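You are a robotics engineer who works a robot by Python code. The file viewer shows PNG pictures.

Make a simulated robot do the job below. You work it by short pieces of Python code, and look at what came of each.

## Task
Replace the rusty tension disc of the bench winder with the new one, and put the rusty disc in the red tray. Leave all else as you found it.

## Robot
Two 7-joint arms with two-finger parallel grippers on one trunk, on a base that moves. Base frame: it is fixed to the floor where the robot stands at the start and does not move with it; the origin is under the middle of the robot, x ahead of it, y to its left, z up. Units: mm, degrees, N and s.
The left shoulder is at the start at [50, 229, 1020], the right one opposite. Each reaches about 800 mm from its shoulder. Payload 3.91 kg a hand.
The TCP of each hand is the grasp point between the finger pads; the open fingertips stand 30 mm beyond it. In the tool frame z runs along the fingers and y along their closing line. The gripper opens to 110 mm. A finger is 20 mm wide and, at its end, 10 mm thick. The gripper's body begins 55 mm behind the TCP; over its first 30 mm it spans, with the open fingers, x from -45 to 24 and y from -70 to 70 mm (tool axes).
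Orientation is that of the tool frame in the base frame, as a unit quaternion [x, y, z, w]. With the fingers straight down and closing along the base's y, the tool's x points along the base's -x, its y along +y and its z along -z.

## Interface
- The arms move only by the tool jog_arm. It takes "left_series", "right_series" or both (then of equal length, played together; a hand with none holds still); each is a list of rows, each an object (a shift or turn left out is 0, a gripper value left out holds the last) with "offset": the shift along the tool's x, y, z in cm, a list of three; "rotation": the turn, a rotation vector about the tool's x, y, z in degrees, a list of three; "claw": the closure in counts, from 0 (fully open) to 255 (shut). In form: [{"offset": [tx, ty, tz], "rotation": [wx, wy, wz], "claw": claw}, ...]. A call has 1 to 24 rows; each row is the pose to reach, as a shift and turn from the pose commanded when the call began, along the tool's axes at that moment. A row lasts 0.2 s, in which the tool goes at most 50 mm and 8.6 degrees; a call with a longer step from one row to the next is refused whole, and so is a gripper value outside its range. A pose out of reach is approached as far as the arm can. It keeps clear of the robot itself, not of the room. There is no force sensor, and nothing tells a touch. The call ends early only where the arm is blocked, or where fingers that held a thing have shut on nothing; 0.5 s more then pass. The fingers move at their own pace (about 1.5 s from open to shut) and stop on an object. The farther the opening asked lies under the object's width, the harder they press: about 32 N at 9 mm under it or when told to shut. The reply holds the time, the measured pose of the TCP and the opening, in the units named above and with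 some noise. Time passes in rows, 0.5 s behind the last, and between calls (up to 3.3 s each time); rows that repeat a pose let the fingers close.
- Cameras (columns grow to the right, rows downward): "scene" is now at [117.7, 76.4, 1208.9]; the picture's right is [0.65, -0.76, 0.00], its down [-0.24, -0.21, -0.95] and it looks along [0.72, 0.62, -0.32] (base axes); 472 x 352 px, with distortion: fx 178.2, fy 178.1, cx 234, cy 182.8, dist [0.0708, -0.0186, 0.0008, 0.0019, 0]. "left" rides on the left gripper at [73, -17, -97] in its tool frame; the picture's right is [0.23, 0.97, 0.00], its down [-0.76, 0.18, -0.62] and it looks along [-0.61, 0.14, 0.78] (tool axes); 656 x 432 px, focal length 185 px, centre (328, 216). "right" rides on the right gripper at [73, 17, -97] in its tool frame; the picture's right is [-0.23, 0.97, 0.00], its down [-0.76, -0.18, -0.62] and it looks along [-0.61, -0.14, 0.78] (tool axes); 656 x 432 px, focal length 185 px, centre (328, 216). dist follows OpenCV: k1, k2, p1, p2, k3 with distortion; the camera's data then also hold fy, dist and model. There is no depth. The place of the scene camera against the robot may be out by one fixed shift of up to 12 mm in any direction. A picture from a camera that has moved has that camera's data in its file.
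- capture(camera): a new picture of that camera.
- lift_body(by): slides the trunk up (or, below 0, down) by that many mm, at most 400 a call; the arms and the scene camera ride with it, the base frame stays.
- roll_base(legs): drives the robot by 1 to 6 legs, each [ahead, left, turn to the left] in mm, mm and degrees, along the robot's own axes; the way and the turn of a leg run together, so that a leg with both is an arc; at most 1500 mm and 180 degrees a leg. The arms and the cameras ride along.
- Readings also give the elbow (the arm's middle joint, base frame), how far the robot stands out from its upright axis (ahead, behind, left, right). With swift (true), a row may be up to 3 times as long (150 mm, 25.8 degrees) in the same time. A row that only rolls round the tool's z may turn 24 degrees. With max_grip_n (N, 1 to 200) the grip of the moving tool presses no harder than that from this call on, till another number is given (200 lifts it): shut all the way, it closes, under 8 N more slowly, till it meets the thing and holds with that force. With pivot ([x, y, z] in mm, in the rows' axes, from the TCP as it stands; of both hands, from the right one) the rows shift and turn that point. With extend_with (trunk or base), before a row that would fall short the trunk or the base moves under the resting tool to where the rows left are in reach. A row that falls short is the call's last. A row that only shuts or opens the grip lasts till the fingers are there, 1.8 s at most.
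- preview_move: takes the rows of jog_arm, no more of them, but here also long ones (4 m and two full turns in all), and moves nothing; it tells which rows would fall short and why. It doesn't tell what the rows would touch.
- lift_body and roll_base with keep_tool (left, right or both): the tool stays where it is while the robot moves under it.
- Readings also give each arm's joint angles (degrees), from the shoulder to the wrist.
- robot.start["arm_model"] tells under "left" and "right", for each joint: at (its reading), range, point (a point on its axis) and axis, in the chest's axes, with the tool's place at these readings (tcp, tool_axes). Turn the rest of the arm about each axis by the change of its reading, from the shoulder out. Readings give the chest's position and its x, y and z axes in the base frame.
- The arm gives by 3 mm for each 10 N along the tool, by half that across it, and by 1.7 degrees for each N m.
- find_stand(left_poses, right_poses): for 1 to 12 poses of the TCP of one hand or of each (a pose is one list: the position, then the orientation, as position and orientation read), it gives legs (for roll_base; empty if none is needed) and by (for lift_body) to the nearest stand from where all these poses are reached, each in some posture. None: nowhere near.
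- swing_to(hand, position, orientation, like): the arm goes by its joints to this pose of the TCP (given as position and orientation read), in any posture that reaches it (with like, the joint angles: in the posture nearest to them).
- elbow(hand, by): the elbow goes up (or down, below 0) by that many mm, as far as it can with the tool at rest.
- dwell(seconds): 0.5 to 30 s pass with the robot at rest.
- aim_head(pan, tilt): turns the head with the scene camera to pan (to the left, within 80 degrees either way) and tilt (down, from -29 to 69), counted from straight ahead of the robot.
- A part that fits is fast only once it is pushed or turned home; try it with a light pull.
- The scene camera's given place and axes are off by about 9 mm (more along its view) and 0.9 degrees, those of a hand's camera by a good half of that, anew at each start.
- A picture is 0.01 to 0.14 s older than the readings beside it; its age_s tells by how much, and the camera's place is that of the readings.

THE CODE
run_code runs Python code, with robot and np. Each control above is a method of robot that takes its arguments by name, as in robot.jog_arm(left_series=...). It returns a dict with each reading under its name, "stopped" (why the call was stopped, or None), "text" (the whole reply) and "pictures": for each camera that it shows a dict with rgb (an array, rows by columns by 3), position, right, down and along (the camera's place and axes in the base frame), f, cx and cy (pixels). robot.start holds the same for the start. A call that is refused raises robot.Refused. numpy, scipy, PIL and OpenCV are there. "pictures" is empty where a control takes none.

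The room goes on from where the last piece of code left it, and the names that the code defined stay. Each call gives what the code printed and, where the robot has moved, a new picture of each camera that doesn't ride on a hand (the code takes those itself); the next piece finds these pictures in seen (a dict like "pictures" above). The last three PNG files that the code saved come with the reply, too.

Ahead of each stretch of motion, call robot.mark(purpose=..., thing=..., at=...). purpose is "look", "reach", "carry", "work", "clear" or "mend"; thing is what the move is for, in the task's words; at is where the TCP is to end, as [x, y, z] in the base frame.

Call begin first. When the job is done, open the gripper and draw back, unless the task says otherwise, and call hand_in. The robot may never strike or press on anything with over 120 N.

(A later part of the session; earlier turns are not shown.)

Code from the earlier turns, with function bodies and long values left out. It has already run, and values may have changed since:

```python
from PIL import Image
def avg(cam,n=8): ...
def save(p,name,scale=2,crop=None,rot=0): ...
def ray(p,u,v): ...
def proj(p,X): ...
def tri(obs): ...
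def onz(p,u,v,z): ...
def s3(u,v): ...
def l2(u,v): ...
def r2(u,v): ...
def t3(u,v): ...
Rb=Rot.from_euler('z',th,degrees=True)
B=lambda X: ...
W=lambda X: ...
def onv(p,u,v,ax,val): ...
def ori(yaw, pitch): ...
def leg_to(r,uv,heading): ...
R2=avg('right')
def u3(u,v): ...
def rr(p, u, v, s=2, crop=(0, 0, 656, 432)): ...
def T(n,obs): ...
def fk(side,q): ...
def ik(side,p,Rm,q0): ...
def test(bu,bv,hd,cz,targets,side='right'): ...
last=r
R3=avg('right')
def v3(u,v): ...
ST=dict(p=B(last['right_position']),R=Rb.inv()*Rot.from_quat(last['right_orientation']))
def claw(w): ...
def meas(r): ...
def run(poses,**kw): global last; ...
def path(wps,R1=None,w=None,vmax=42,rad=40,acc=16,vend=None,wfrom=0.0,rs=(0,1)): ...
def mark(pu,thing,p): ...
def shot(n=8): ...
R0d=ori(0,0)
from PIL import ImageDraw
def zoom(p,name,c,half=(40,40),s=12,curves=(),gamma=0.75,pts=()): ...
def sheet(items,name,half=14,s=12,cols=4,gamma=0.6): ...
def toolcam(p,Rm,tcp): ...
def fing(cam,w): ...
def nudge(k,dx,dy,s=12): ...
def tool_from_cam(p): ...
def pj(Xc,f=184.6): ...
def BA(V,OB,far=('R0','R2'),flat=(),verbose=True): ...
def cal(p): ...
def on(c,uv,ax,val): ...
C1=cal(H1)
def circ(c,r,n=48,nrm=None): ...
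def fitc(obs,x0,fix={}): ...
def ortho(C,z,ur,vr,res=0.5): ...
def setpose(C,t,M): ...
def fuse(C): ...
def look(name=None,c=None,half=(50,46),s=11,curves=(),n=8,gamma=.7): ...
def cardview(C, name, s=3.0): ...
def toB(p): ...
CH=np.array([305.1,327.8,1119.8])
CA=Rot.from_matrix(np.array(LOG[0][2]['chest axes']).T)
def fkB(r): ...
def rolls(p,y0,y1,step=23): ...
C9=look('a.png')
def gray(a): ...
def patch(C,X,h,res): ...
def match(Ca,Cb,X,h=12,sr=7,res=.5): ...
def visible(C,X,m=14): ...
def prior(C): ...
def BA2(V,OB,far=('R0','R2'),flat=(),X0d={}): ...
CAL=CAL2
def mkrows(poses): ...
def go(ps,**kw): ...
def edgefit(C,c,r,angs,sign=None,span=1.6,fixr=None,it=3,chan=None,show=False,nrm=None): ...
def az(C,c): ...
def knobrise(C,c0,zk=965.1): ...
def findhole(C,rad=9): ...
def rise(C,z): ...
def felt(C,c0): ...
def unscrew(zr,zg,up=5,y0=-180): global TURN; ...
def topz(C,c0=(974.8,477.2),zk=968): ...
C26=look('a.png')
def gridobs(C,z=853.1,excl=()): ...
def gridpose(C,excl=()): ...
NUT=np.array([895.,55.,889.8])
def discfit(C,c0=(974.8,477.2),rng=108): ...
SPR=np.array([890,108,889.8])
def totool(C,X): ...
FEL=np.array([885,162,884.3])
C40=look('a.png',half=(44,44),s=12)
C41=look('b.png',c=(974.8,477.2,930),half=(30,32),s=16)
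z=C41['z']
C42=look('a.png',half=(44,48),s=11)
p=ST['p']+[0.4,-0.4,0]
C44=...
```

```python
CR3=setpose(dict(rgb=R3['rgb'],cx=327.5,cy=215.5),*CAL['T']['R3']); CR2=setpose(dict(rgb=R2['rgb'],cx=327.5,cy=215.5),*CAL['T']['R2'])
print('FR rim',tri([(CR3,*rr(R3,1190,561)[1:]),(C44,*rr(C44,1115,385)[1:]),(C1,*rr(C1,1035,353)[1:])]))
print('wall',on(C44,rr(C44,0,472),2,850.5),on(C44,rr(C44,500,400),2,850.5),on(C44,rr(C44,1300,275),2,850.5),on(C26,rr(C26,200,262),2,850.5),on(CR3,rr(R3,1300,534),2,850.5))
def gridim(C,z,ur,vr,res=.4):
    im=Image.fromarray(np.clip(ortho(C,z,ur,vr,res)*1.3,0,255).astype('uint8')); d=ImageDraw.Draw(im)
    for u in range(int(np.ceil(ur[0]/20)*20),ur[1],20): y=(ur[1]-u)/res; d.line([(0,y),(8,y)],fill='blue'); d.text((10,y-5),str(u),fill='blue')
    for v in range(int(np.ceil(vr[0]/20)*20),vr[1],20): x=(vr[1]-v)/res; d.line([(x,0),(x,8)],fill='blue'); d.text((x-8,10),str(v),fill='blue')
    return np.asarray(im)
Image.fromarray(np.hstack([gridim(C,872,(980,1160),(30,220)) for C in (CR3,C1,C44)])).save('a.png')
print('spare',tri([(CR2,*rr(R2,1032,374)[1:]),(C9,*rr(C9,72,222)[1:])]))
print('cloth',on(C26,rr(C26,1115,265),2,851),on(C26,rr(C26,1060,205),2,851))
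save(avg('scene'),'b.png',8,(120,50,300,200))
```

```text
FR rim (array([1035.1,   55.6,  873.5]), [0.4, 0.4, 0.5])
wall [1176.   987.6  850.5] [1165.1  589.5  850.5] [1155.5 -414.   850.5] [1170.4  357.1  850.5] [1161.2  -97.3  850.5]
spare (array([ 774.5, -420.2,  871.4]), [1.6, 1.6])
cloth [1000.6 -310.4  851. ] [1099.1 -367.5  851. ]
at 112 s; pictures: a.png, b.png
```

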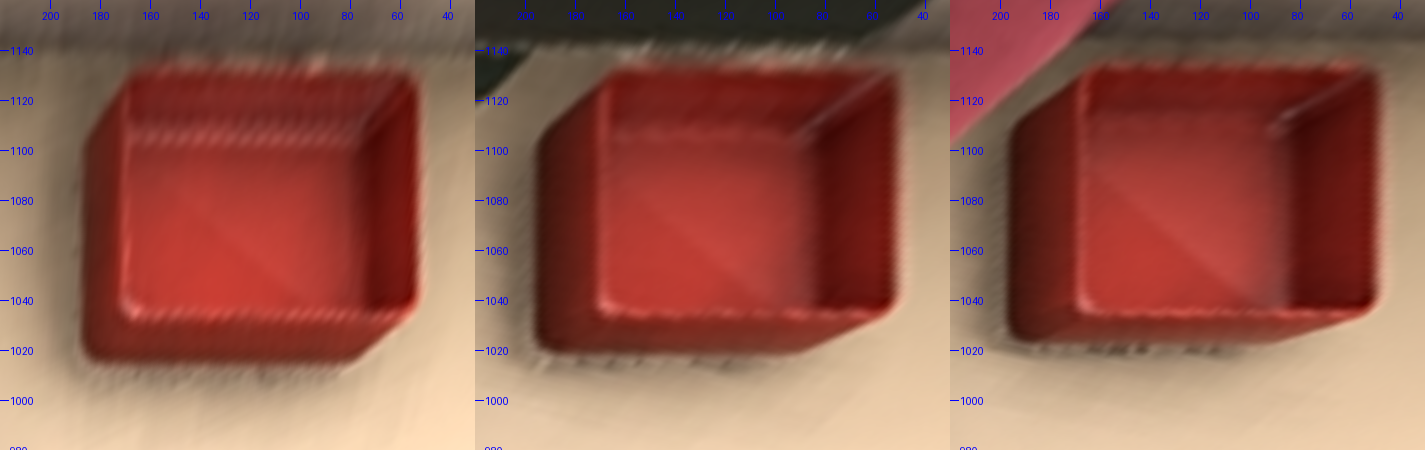

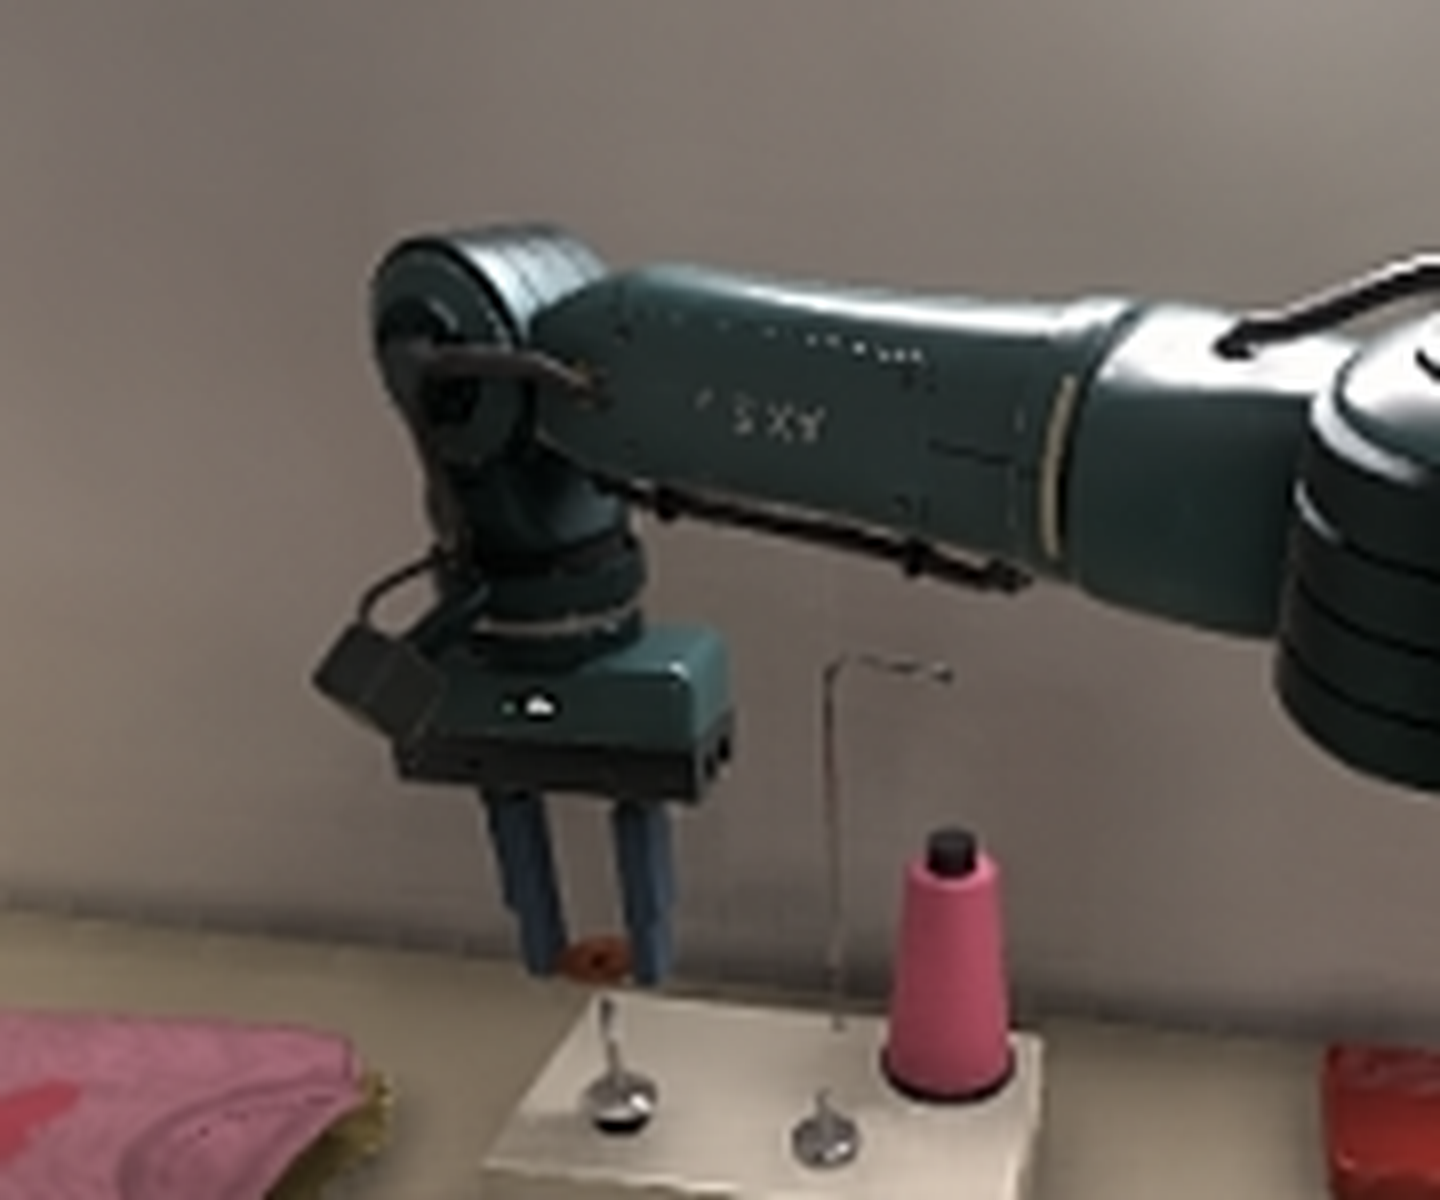

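```python
TRAY=np.array([1074,110,885.5])
mark('carry','the rusty tension disc',TRAY)
ps=path([(915,410,1008),(935,200,985),(1074,110,955),TRAY],R0d,rad=[50,80,35],vend=6)
print(len(ps)); go(ps)
C45=look('a.png',half=(80,60),s=7)
```

```text
17
t 115.8 stop None cmd [1074.   110.   885.5] meas [1073.9  111.3  886.4] rot err [-0.13, -0.1, 0.14] w 32.5 q [97.7, 74.7, -108.3, 77.6, -85.8, 79.7, -136.9] chest z 1120.5
tcp [1074.16, 111.93, 886.0] cmd-tcp [-0.2 -1.9 -0.5] rot [-0.08, -0.18, 0.1] cam-fk [-1.8  1.  -0.3]
at 116 s; pictures: scene, a.png
```

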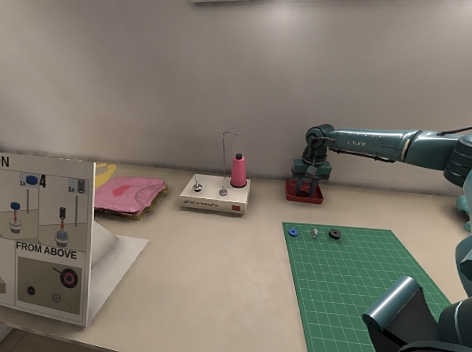

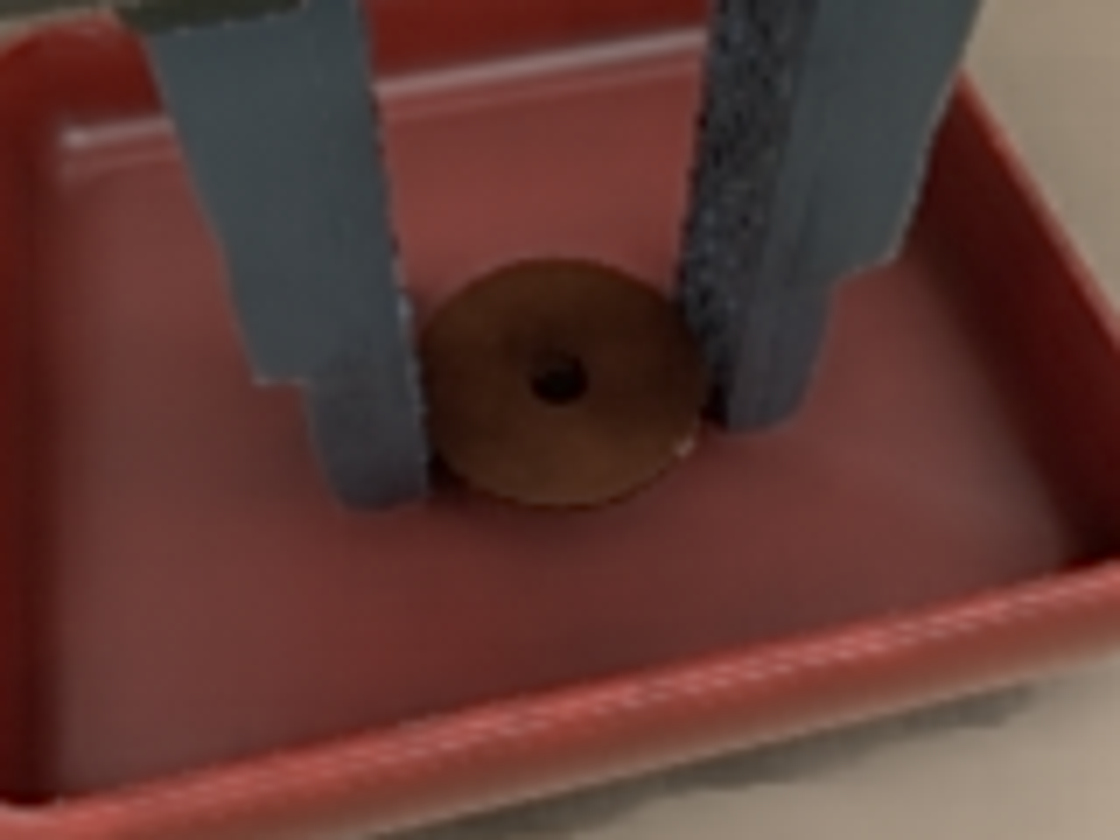

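```python
mark('clear','the rusty tension disc',(1074,110,950))
go([(TRAY,R0d,44)])
C46=look('a.png',half=(80,60),s=7)
for yaw in (-60,-75):
    ps=path([(1074,110,955),(850,-190,975),(774.5,-420,945),(774.5,-420,895)],ori(yaw,0),rad=[35,120,20],rs=(.06,.88))
    print(yaw,len(ps),robot.preview_move(right_series=mkrows(ps))['text'])
    q,e=ik('right',CA.inv().apply(W([774.5,-420,897])-CH),(CA.inv()*Rb*ori(yaw,0)).as_matrix(),np.array([95,140,-110,65,-80,80,-150.])); print(q,e)
```

```text
t 116.3 stop None cmd [1074.   110.   885.5] meas [1074.   111.4  886.4] rot err [-0.02, -0.11, 0.14] w 44.2 q [97.7, 74.7, -108.3, 77.6, -85.7, 79.7, -137.0] chest z 1120.5
tcp [1074.08, 112.13, 885.97] cmd-tcp [-0.1 -2.1 -0.5] rot [-0.03, -0.13, 0.16] cam-fk [-1.4  0.9 -0.4]
-60 20 every row is in reach
[  80.5  139.3 -102.8   63.7  -74.7   76.4 -157.3] 0.002196749712442776
-75 20 every row is in reach
[  75.9  138.4 -105.6   63.7  -68.6   73.  -143.5] 0.0018694215358520563
at 116 s; pictures: scene, a.png
```

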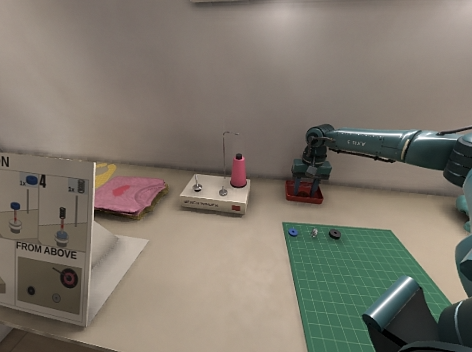

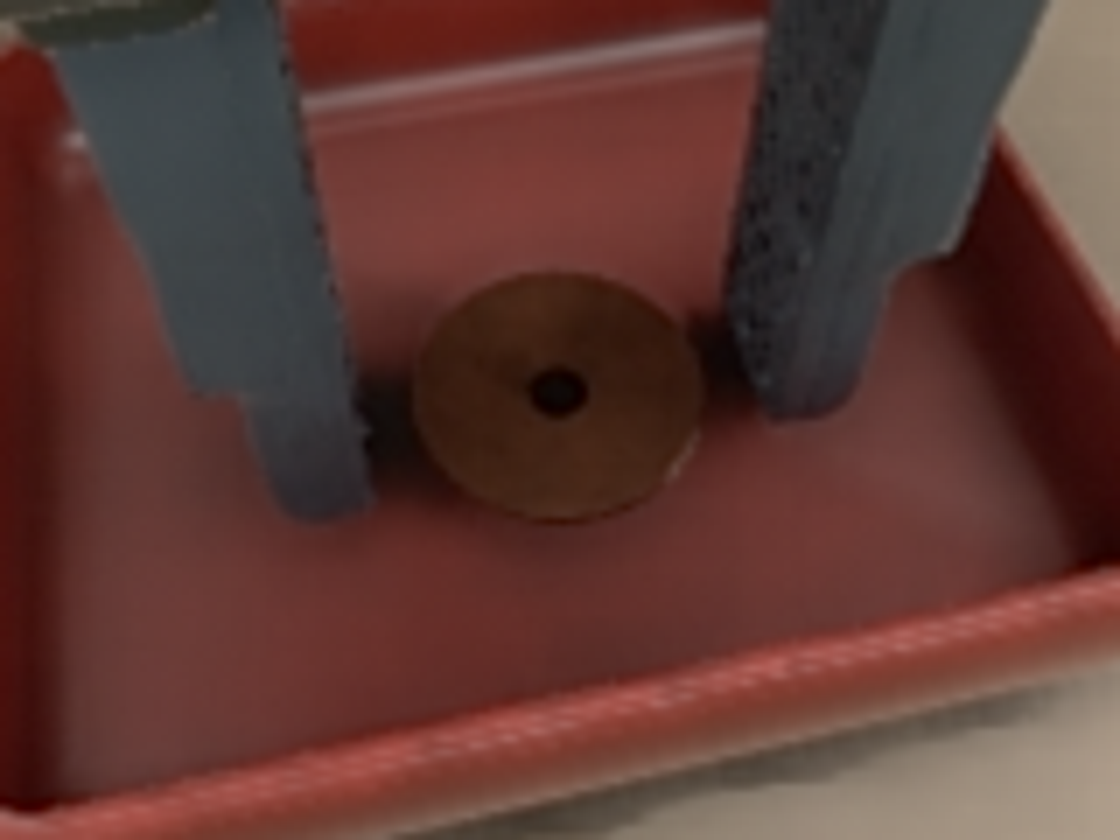

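```python
RS=ori(-70,0)
mark('reach','the new tension disc',(774.5,-420,897))
ps=path([(1074,110,955),(860,-160,970),(762,-372,945)],RS,rad=[35,120],rs=(.06,.95))
go(ps)
C47=look('a.png',c=(774.5,-420,870),half=(32,28),s=16); save(C47,'b.png',2,rot=180)
```

```text
t 120.4 stop None cmd [ 762. -372.  945.] meas [ 763.8 -373.9  945.6] rot err [0.17, -0.16, 0.23] w 44.2 q [104.0, 146.8, -80.1, 80.4, -104.8, 105.0, -138.6] chest z 1118.5
tcp [762.93, -373.66, 946.1] cmd-tcp [-0.9  1.7 -1.1] rot [0.1, -0.09, 0.15] cam-fk [ 1.   0.2 -0.6]
at 120 s; pictures: scene, a.png, b.png
```

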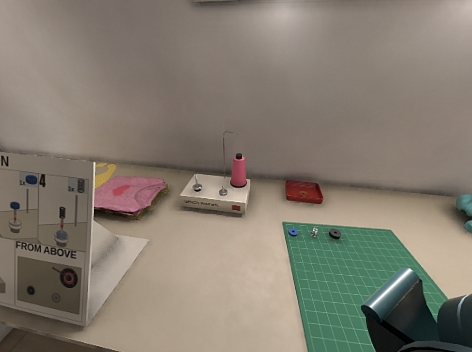

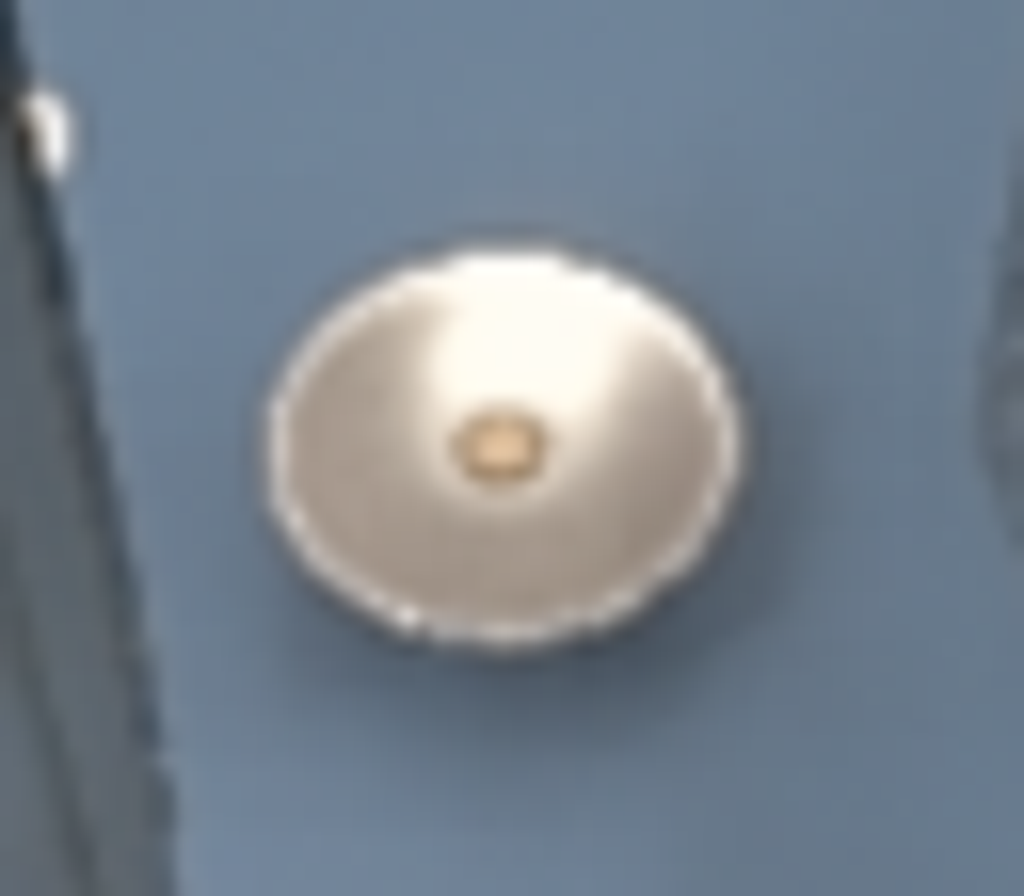

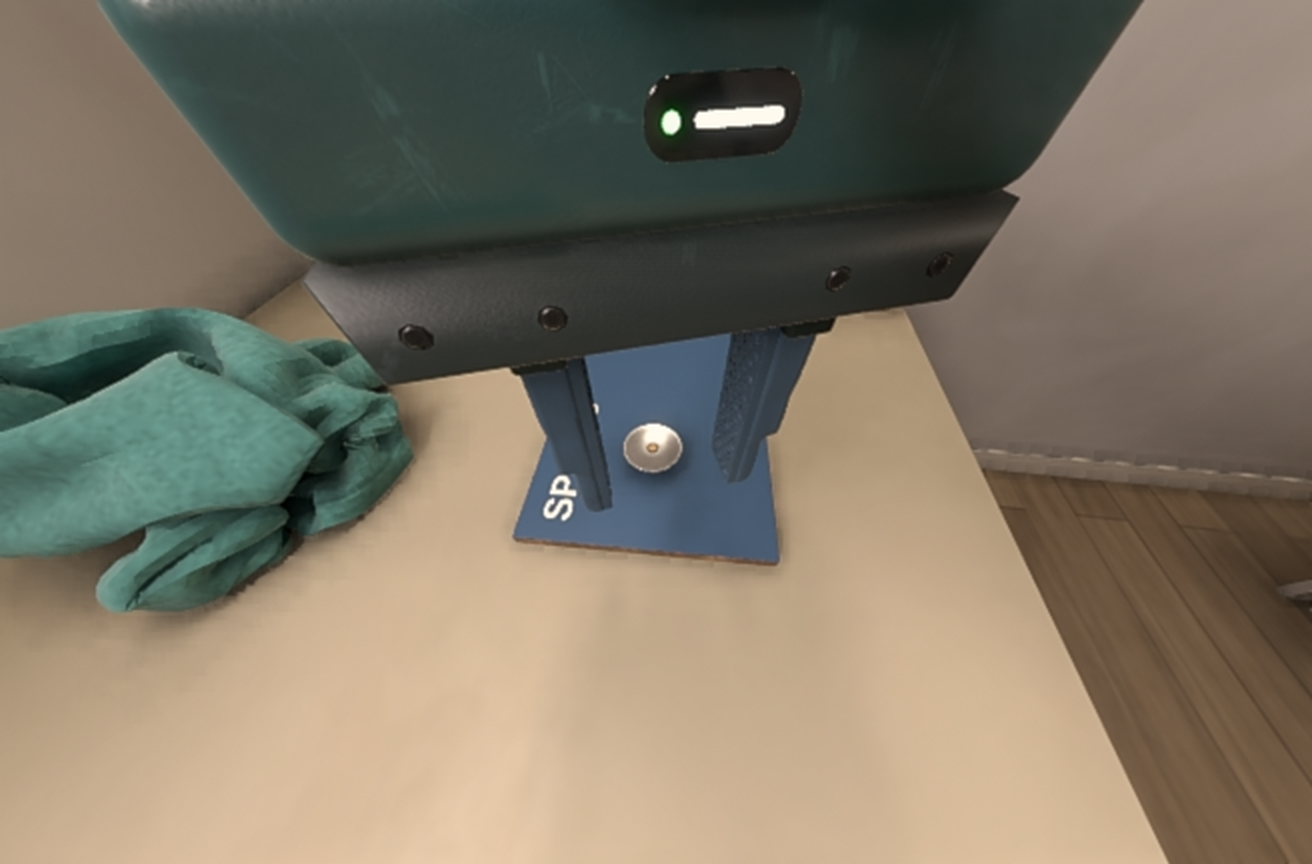

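```python
print('elbow',B(last['right_elbow']),last['chest position'],last['trunk travel left (down, up)'])
for zz in (868,871,874):
    c=on(C47,C47['z'](503,440),2,zz); print(edgefit(C47,c,16.4,np.arange(0,360,5),chan=[-1,0,0],span=1.5))
print(tri([(C47,*C47['z'](503,440)[1:]),(CR2,*rr(R2,1032,374)[1:]),(C9,*rr(C9,72,222)[1:])]))
c=on(C47,C47['z'](503,440),2,872)
go(path([(c[0],c[1],943),(c[0],c[1],915)],RS,rad=22,acc=12,vend=8))
C48=look('a.png',half=(44,48),s=11)
```

```text
elbow [ 514.  -217.9 1061.9] [304.7, 327.3, 1118.5] [-340.0, 163.0]
[ 775.3 -421.3  868.    17.5    0.1]
[ 775.  -419.2  871.    17.2    0.1]
[ 774.6 -417.   874.    16.9    0.1]
(array([ 774.6, -419.2,  871.6]), [0.5, 1.7, 1.5])
t 121.8 stop None cmd [ 774.7 -418.4  915. ] meas [ 775.4 -420.   915.1] rot err [0.08, -0.08, 0.23] w 44.2 q [105.3, 140.3, -83.6, 64.0, -107.8, 99.0, -147.7] chest z 1120.1
tcp [775.58, -419.21, 914.62] cmd-tcp [-0.9  0.8  0.4] rot [-0.03, -0.07, 0.24] cam-fk [-0.8  0.2  0.8]
at 122 s; pictures: scene, a.png
```

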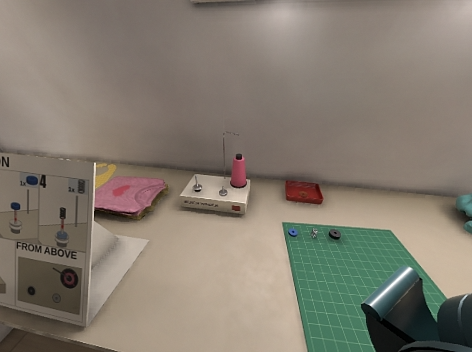

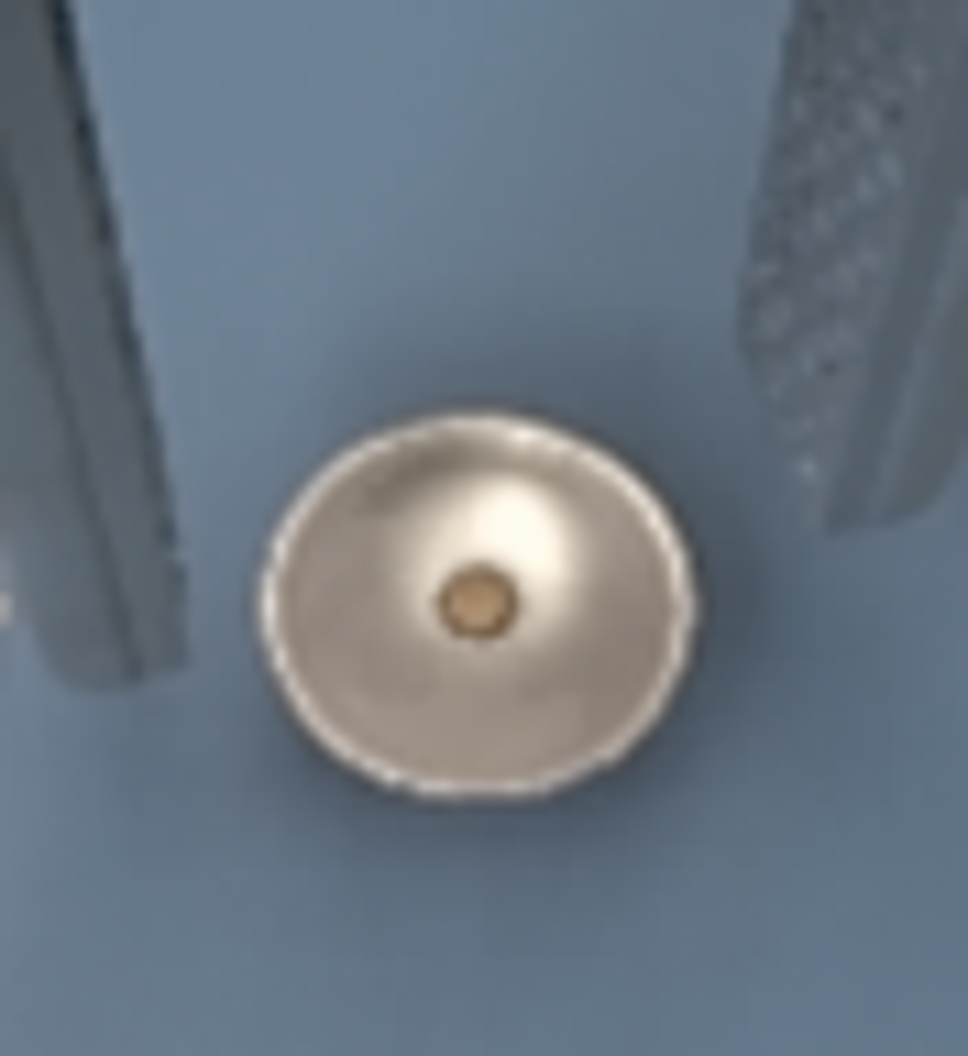

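```python
e1=edgefit(C47,on(C47,C47['z'](503,440),2,872),17,np.arange(0,360,5),chan=[-1,0,0],span=1.5)
e2=edgefit(C48,on(C48,C48['z'](478,600),2,872),17,np.arange(0,360,5),chan=[-1,0,0],span=1.5)
print(e1.tolist(),e2.tolist())
X,e=tri([(C47,*proj(C47,e1[:3])[0]),(C48,*proj(C48,e2[:3])[0])]); print(X,e)
print(tri([(C47,*C47['z'](501,447)[1:]),(C48,*C48['z'](479,602)[1:])]))
print('board',on(C47,rr(C47,780,561),2,855),on(CR2,rr(R2,1032,419),2,855),on(C47,rr(C47,513,537),2,855),on(CR2,rr(R2,964,361),2,855),on(C9,rr(C9,52,262),2,855))
```

```text
[774.87, -418.46, 872.0, 17.14, 0.1] [775.65, -417.23, 872.0, 16.84, 0.1]
[ 774.9 -415.   876.6] [0.6, 0.6]
(array([ 774.7, -414.4,  876.4]), [0.4, 0.4])
board [ 702.3 -366.4  855. ] [ 704.6 -367.4  855. ] [ 843.4 -362.3  855. ] [ 842.3 -362.5  855. ] [ 840.1 -363.4  855. ]
at 122 s; pictures: none, as the robot has not moved
```

```python
go(path([(774.9,-415.2,909),(774.9,-415.2,898.5)],RS,w=41,rad=5,acc=7))
C49=look('a.png',half=(44,48),s=11)
e3=edgefit(C49,on(C49,C49['z'](484,465),2,875),16.6,np.arange(0,360,5),chan=[-1,0,0],span=2.5,it=5); print(e3.tolist(),totool(C49,e3[:3]))
print(tri([(C47,*proj(C47,e1[:3])[0]),(C48,*proj(C48,e2[:3])[0]),(C49,*proj(C49,e3[:3])[0])]))
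```

```text
t 122.9 stop None cmd [ 774.9 -415.2  898.5] meas [ 776.2 -416.7  898. ] rot err [0.08, -0.08, 0.23] w 41.3 q [106.8, 141.0, -86.0, 64.8, -108.0, 97.4, -147.1] chest z 1120.1
tcp [775.94, -415.67, 898.59] cmd-tcp [-1.   0.5 -0.1] rot [0.08, -0.08, 0.2] cam-fk [-1.2  0.2  1.5]
[774.45, -414.84, 875.0, 16.33, 0.1] [ 1.3 -1.2 23.6]
(array([ 774.7, -414.4,  876.8]), [0.6, 0.7, 0.7])
at 123 s; pictures: scene, a.png
```

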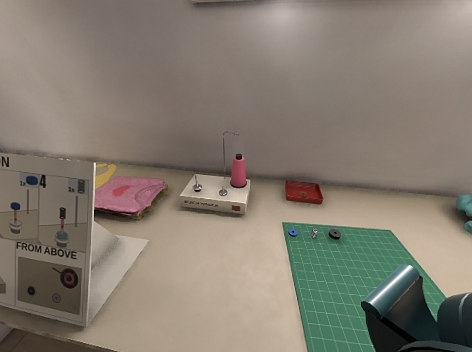

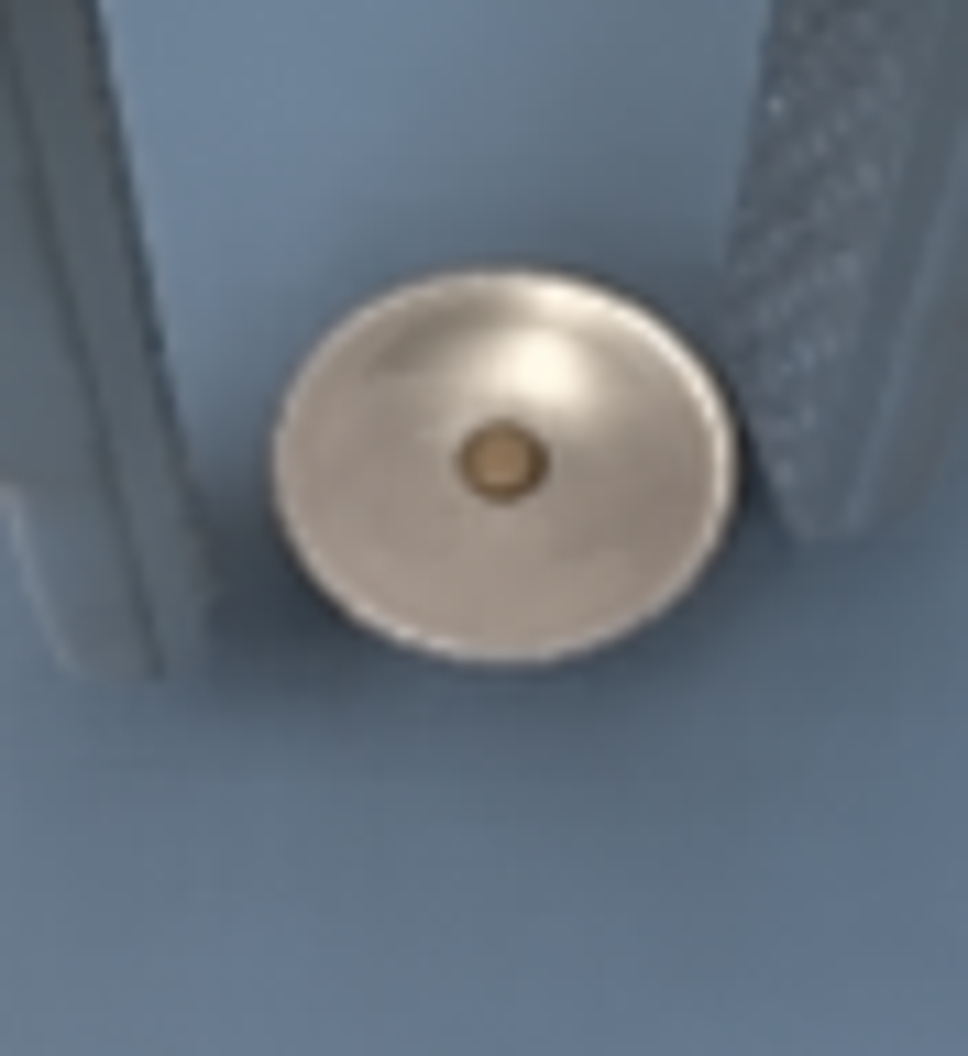

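```python
p=ST['p']+[-1.5,0.7,0.5]
go([(p,RS,None),(p,RS,0)],max_grip_n=14)
C50=look('a.png',half=(44,48),s=11)
if 31<last['right_gripper_width']<34:
    mark('carry','the new tension disc',(974.4,477.3,946))
    go(path([p+[0,0,24]],acc=7,vend=14))
    C51=look('b.png',half=(44,48),s=11,n=16); save(C51,'c.png',2,rot=180)
```

```text
t 124.0 stop None cmd [ 773.4 -414.5  899. ] meas [ 774.5 -415.5  899. ] rot err [0.17, -0.16, 0.23] w 31.6 q [106.6, 141.3, -85.8, 65.2, -107.9, 97.5, -147.0] chest z 1120.1
tcp [774.78, -415.62, 899.84] cmd-tcp [-1.4  1.1 -0.8] rot [0.02, -0.1, 0.21] cam-fk [ 0.1 -0.4  1. ]
t 125.1 stop None cmd [ 773.4 -414.5  923. ] meas [ 775.2 -414.7  923.5] rot err [0.08, -0.08, 0.23] w 31.6 q [103.8, 140.9, -83.0, 65.7, -106.3, 99.6, -146.5] chest z 1120.1
tcp [774.7, -414.78, 923.14] cmd-tcp [-1.3  0.3 -0.1] rot [0.06, -0.08, 0.18] cam-fk [-0.8  0.2  0.2]
at 125 s; pictures: scene, a.png, b.png, c.png
```

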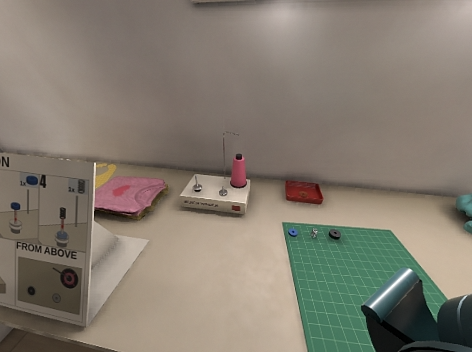

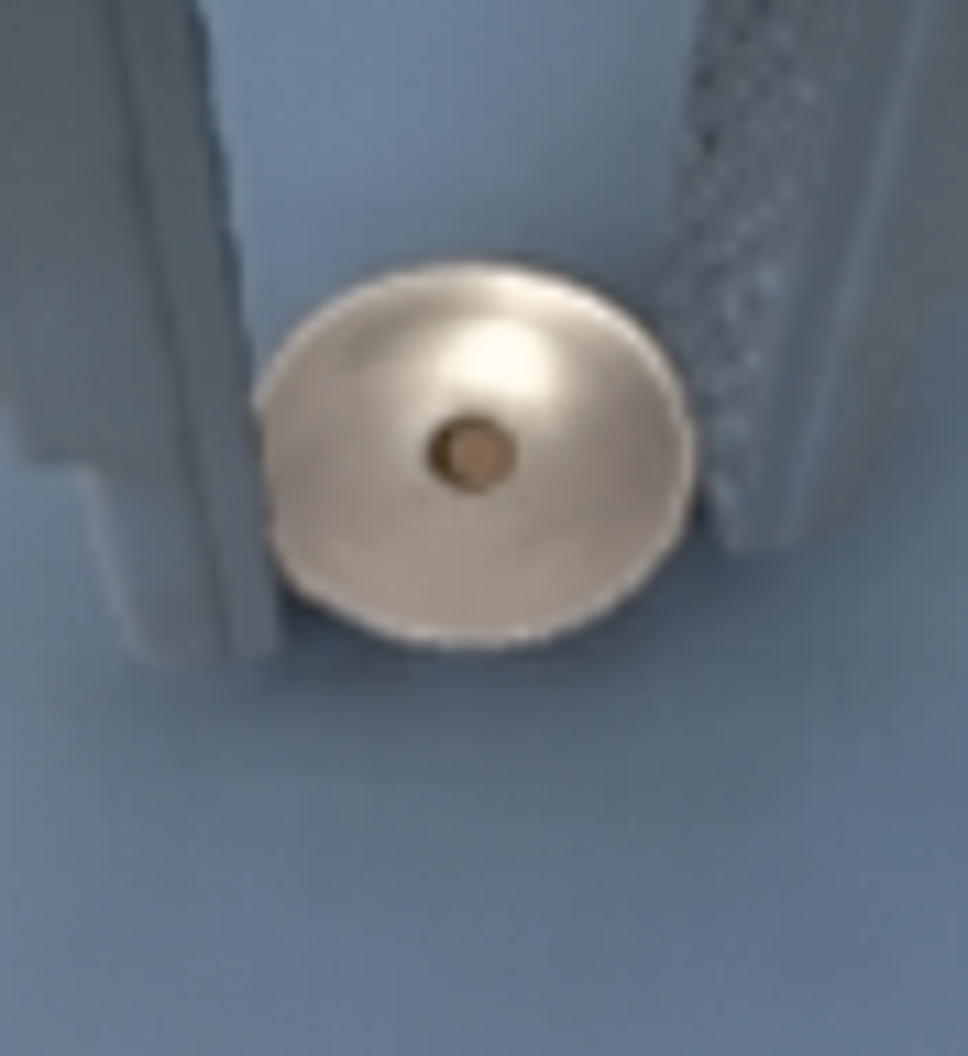

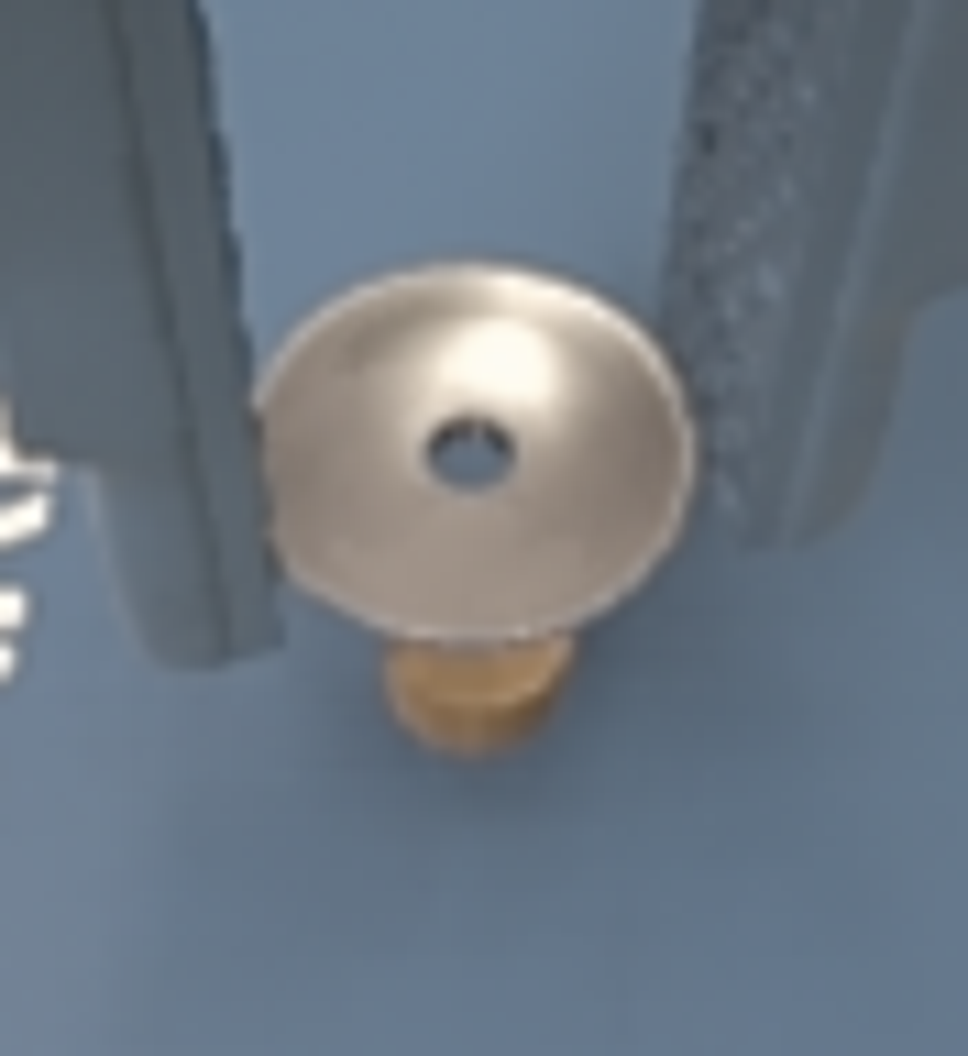

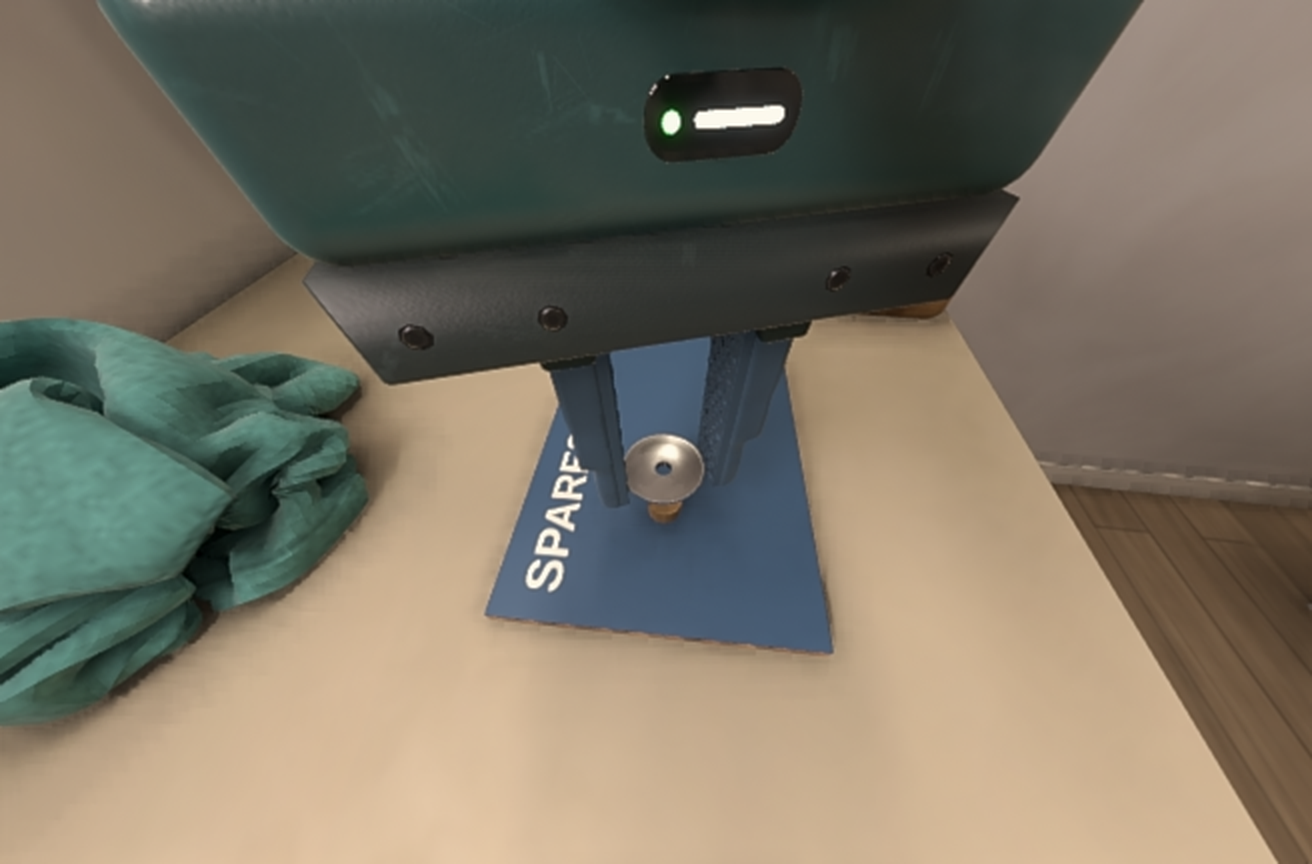

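```python
ps=path([(800,-330,965),(890,0,995),(900,400,1030),(974.4,476.6,1038),(974.4,476.6,1026)],R0d,rad=[50,150,70,10],rs=(0,.7),vmax=47,acc=20,vend=14)
print(len(ps))
if len(ps)>24: go(ps[:len(ps)//2]); go(ps[len(ps)//2:])
else: go(ps)
C52=look('a.png',half=(40,52),s=11,n=16,c=ST['p']-[0,0,50]); save(C52,'b.png',2,rot=180)
```

```text
23
t 130.1 stop None cmd [ 974.4  476.6 1026. ] meas [ 974.2  478.  1024.8] rot err [0.11, -0.02, 0.14] w 31.6 q [97.2, 20.2, -83.8, 49.8, -90.5, 100.8, -109.4] chest z 1119.5
tcp [973.7, 479.53, 1026.25] cmd-tcp [ 0.7 -2.9 -0.3] rot [0.1, -0.11, 0.22] cam-fk [ 0.7 -0.1 -1.1]
at 130 s; pictures: scene, a.png, b.png
```

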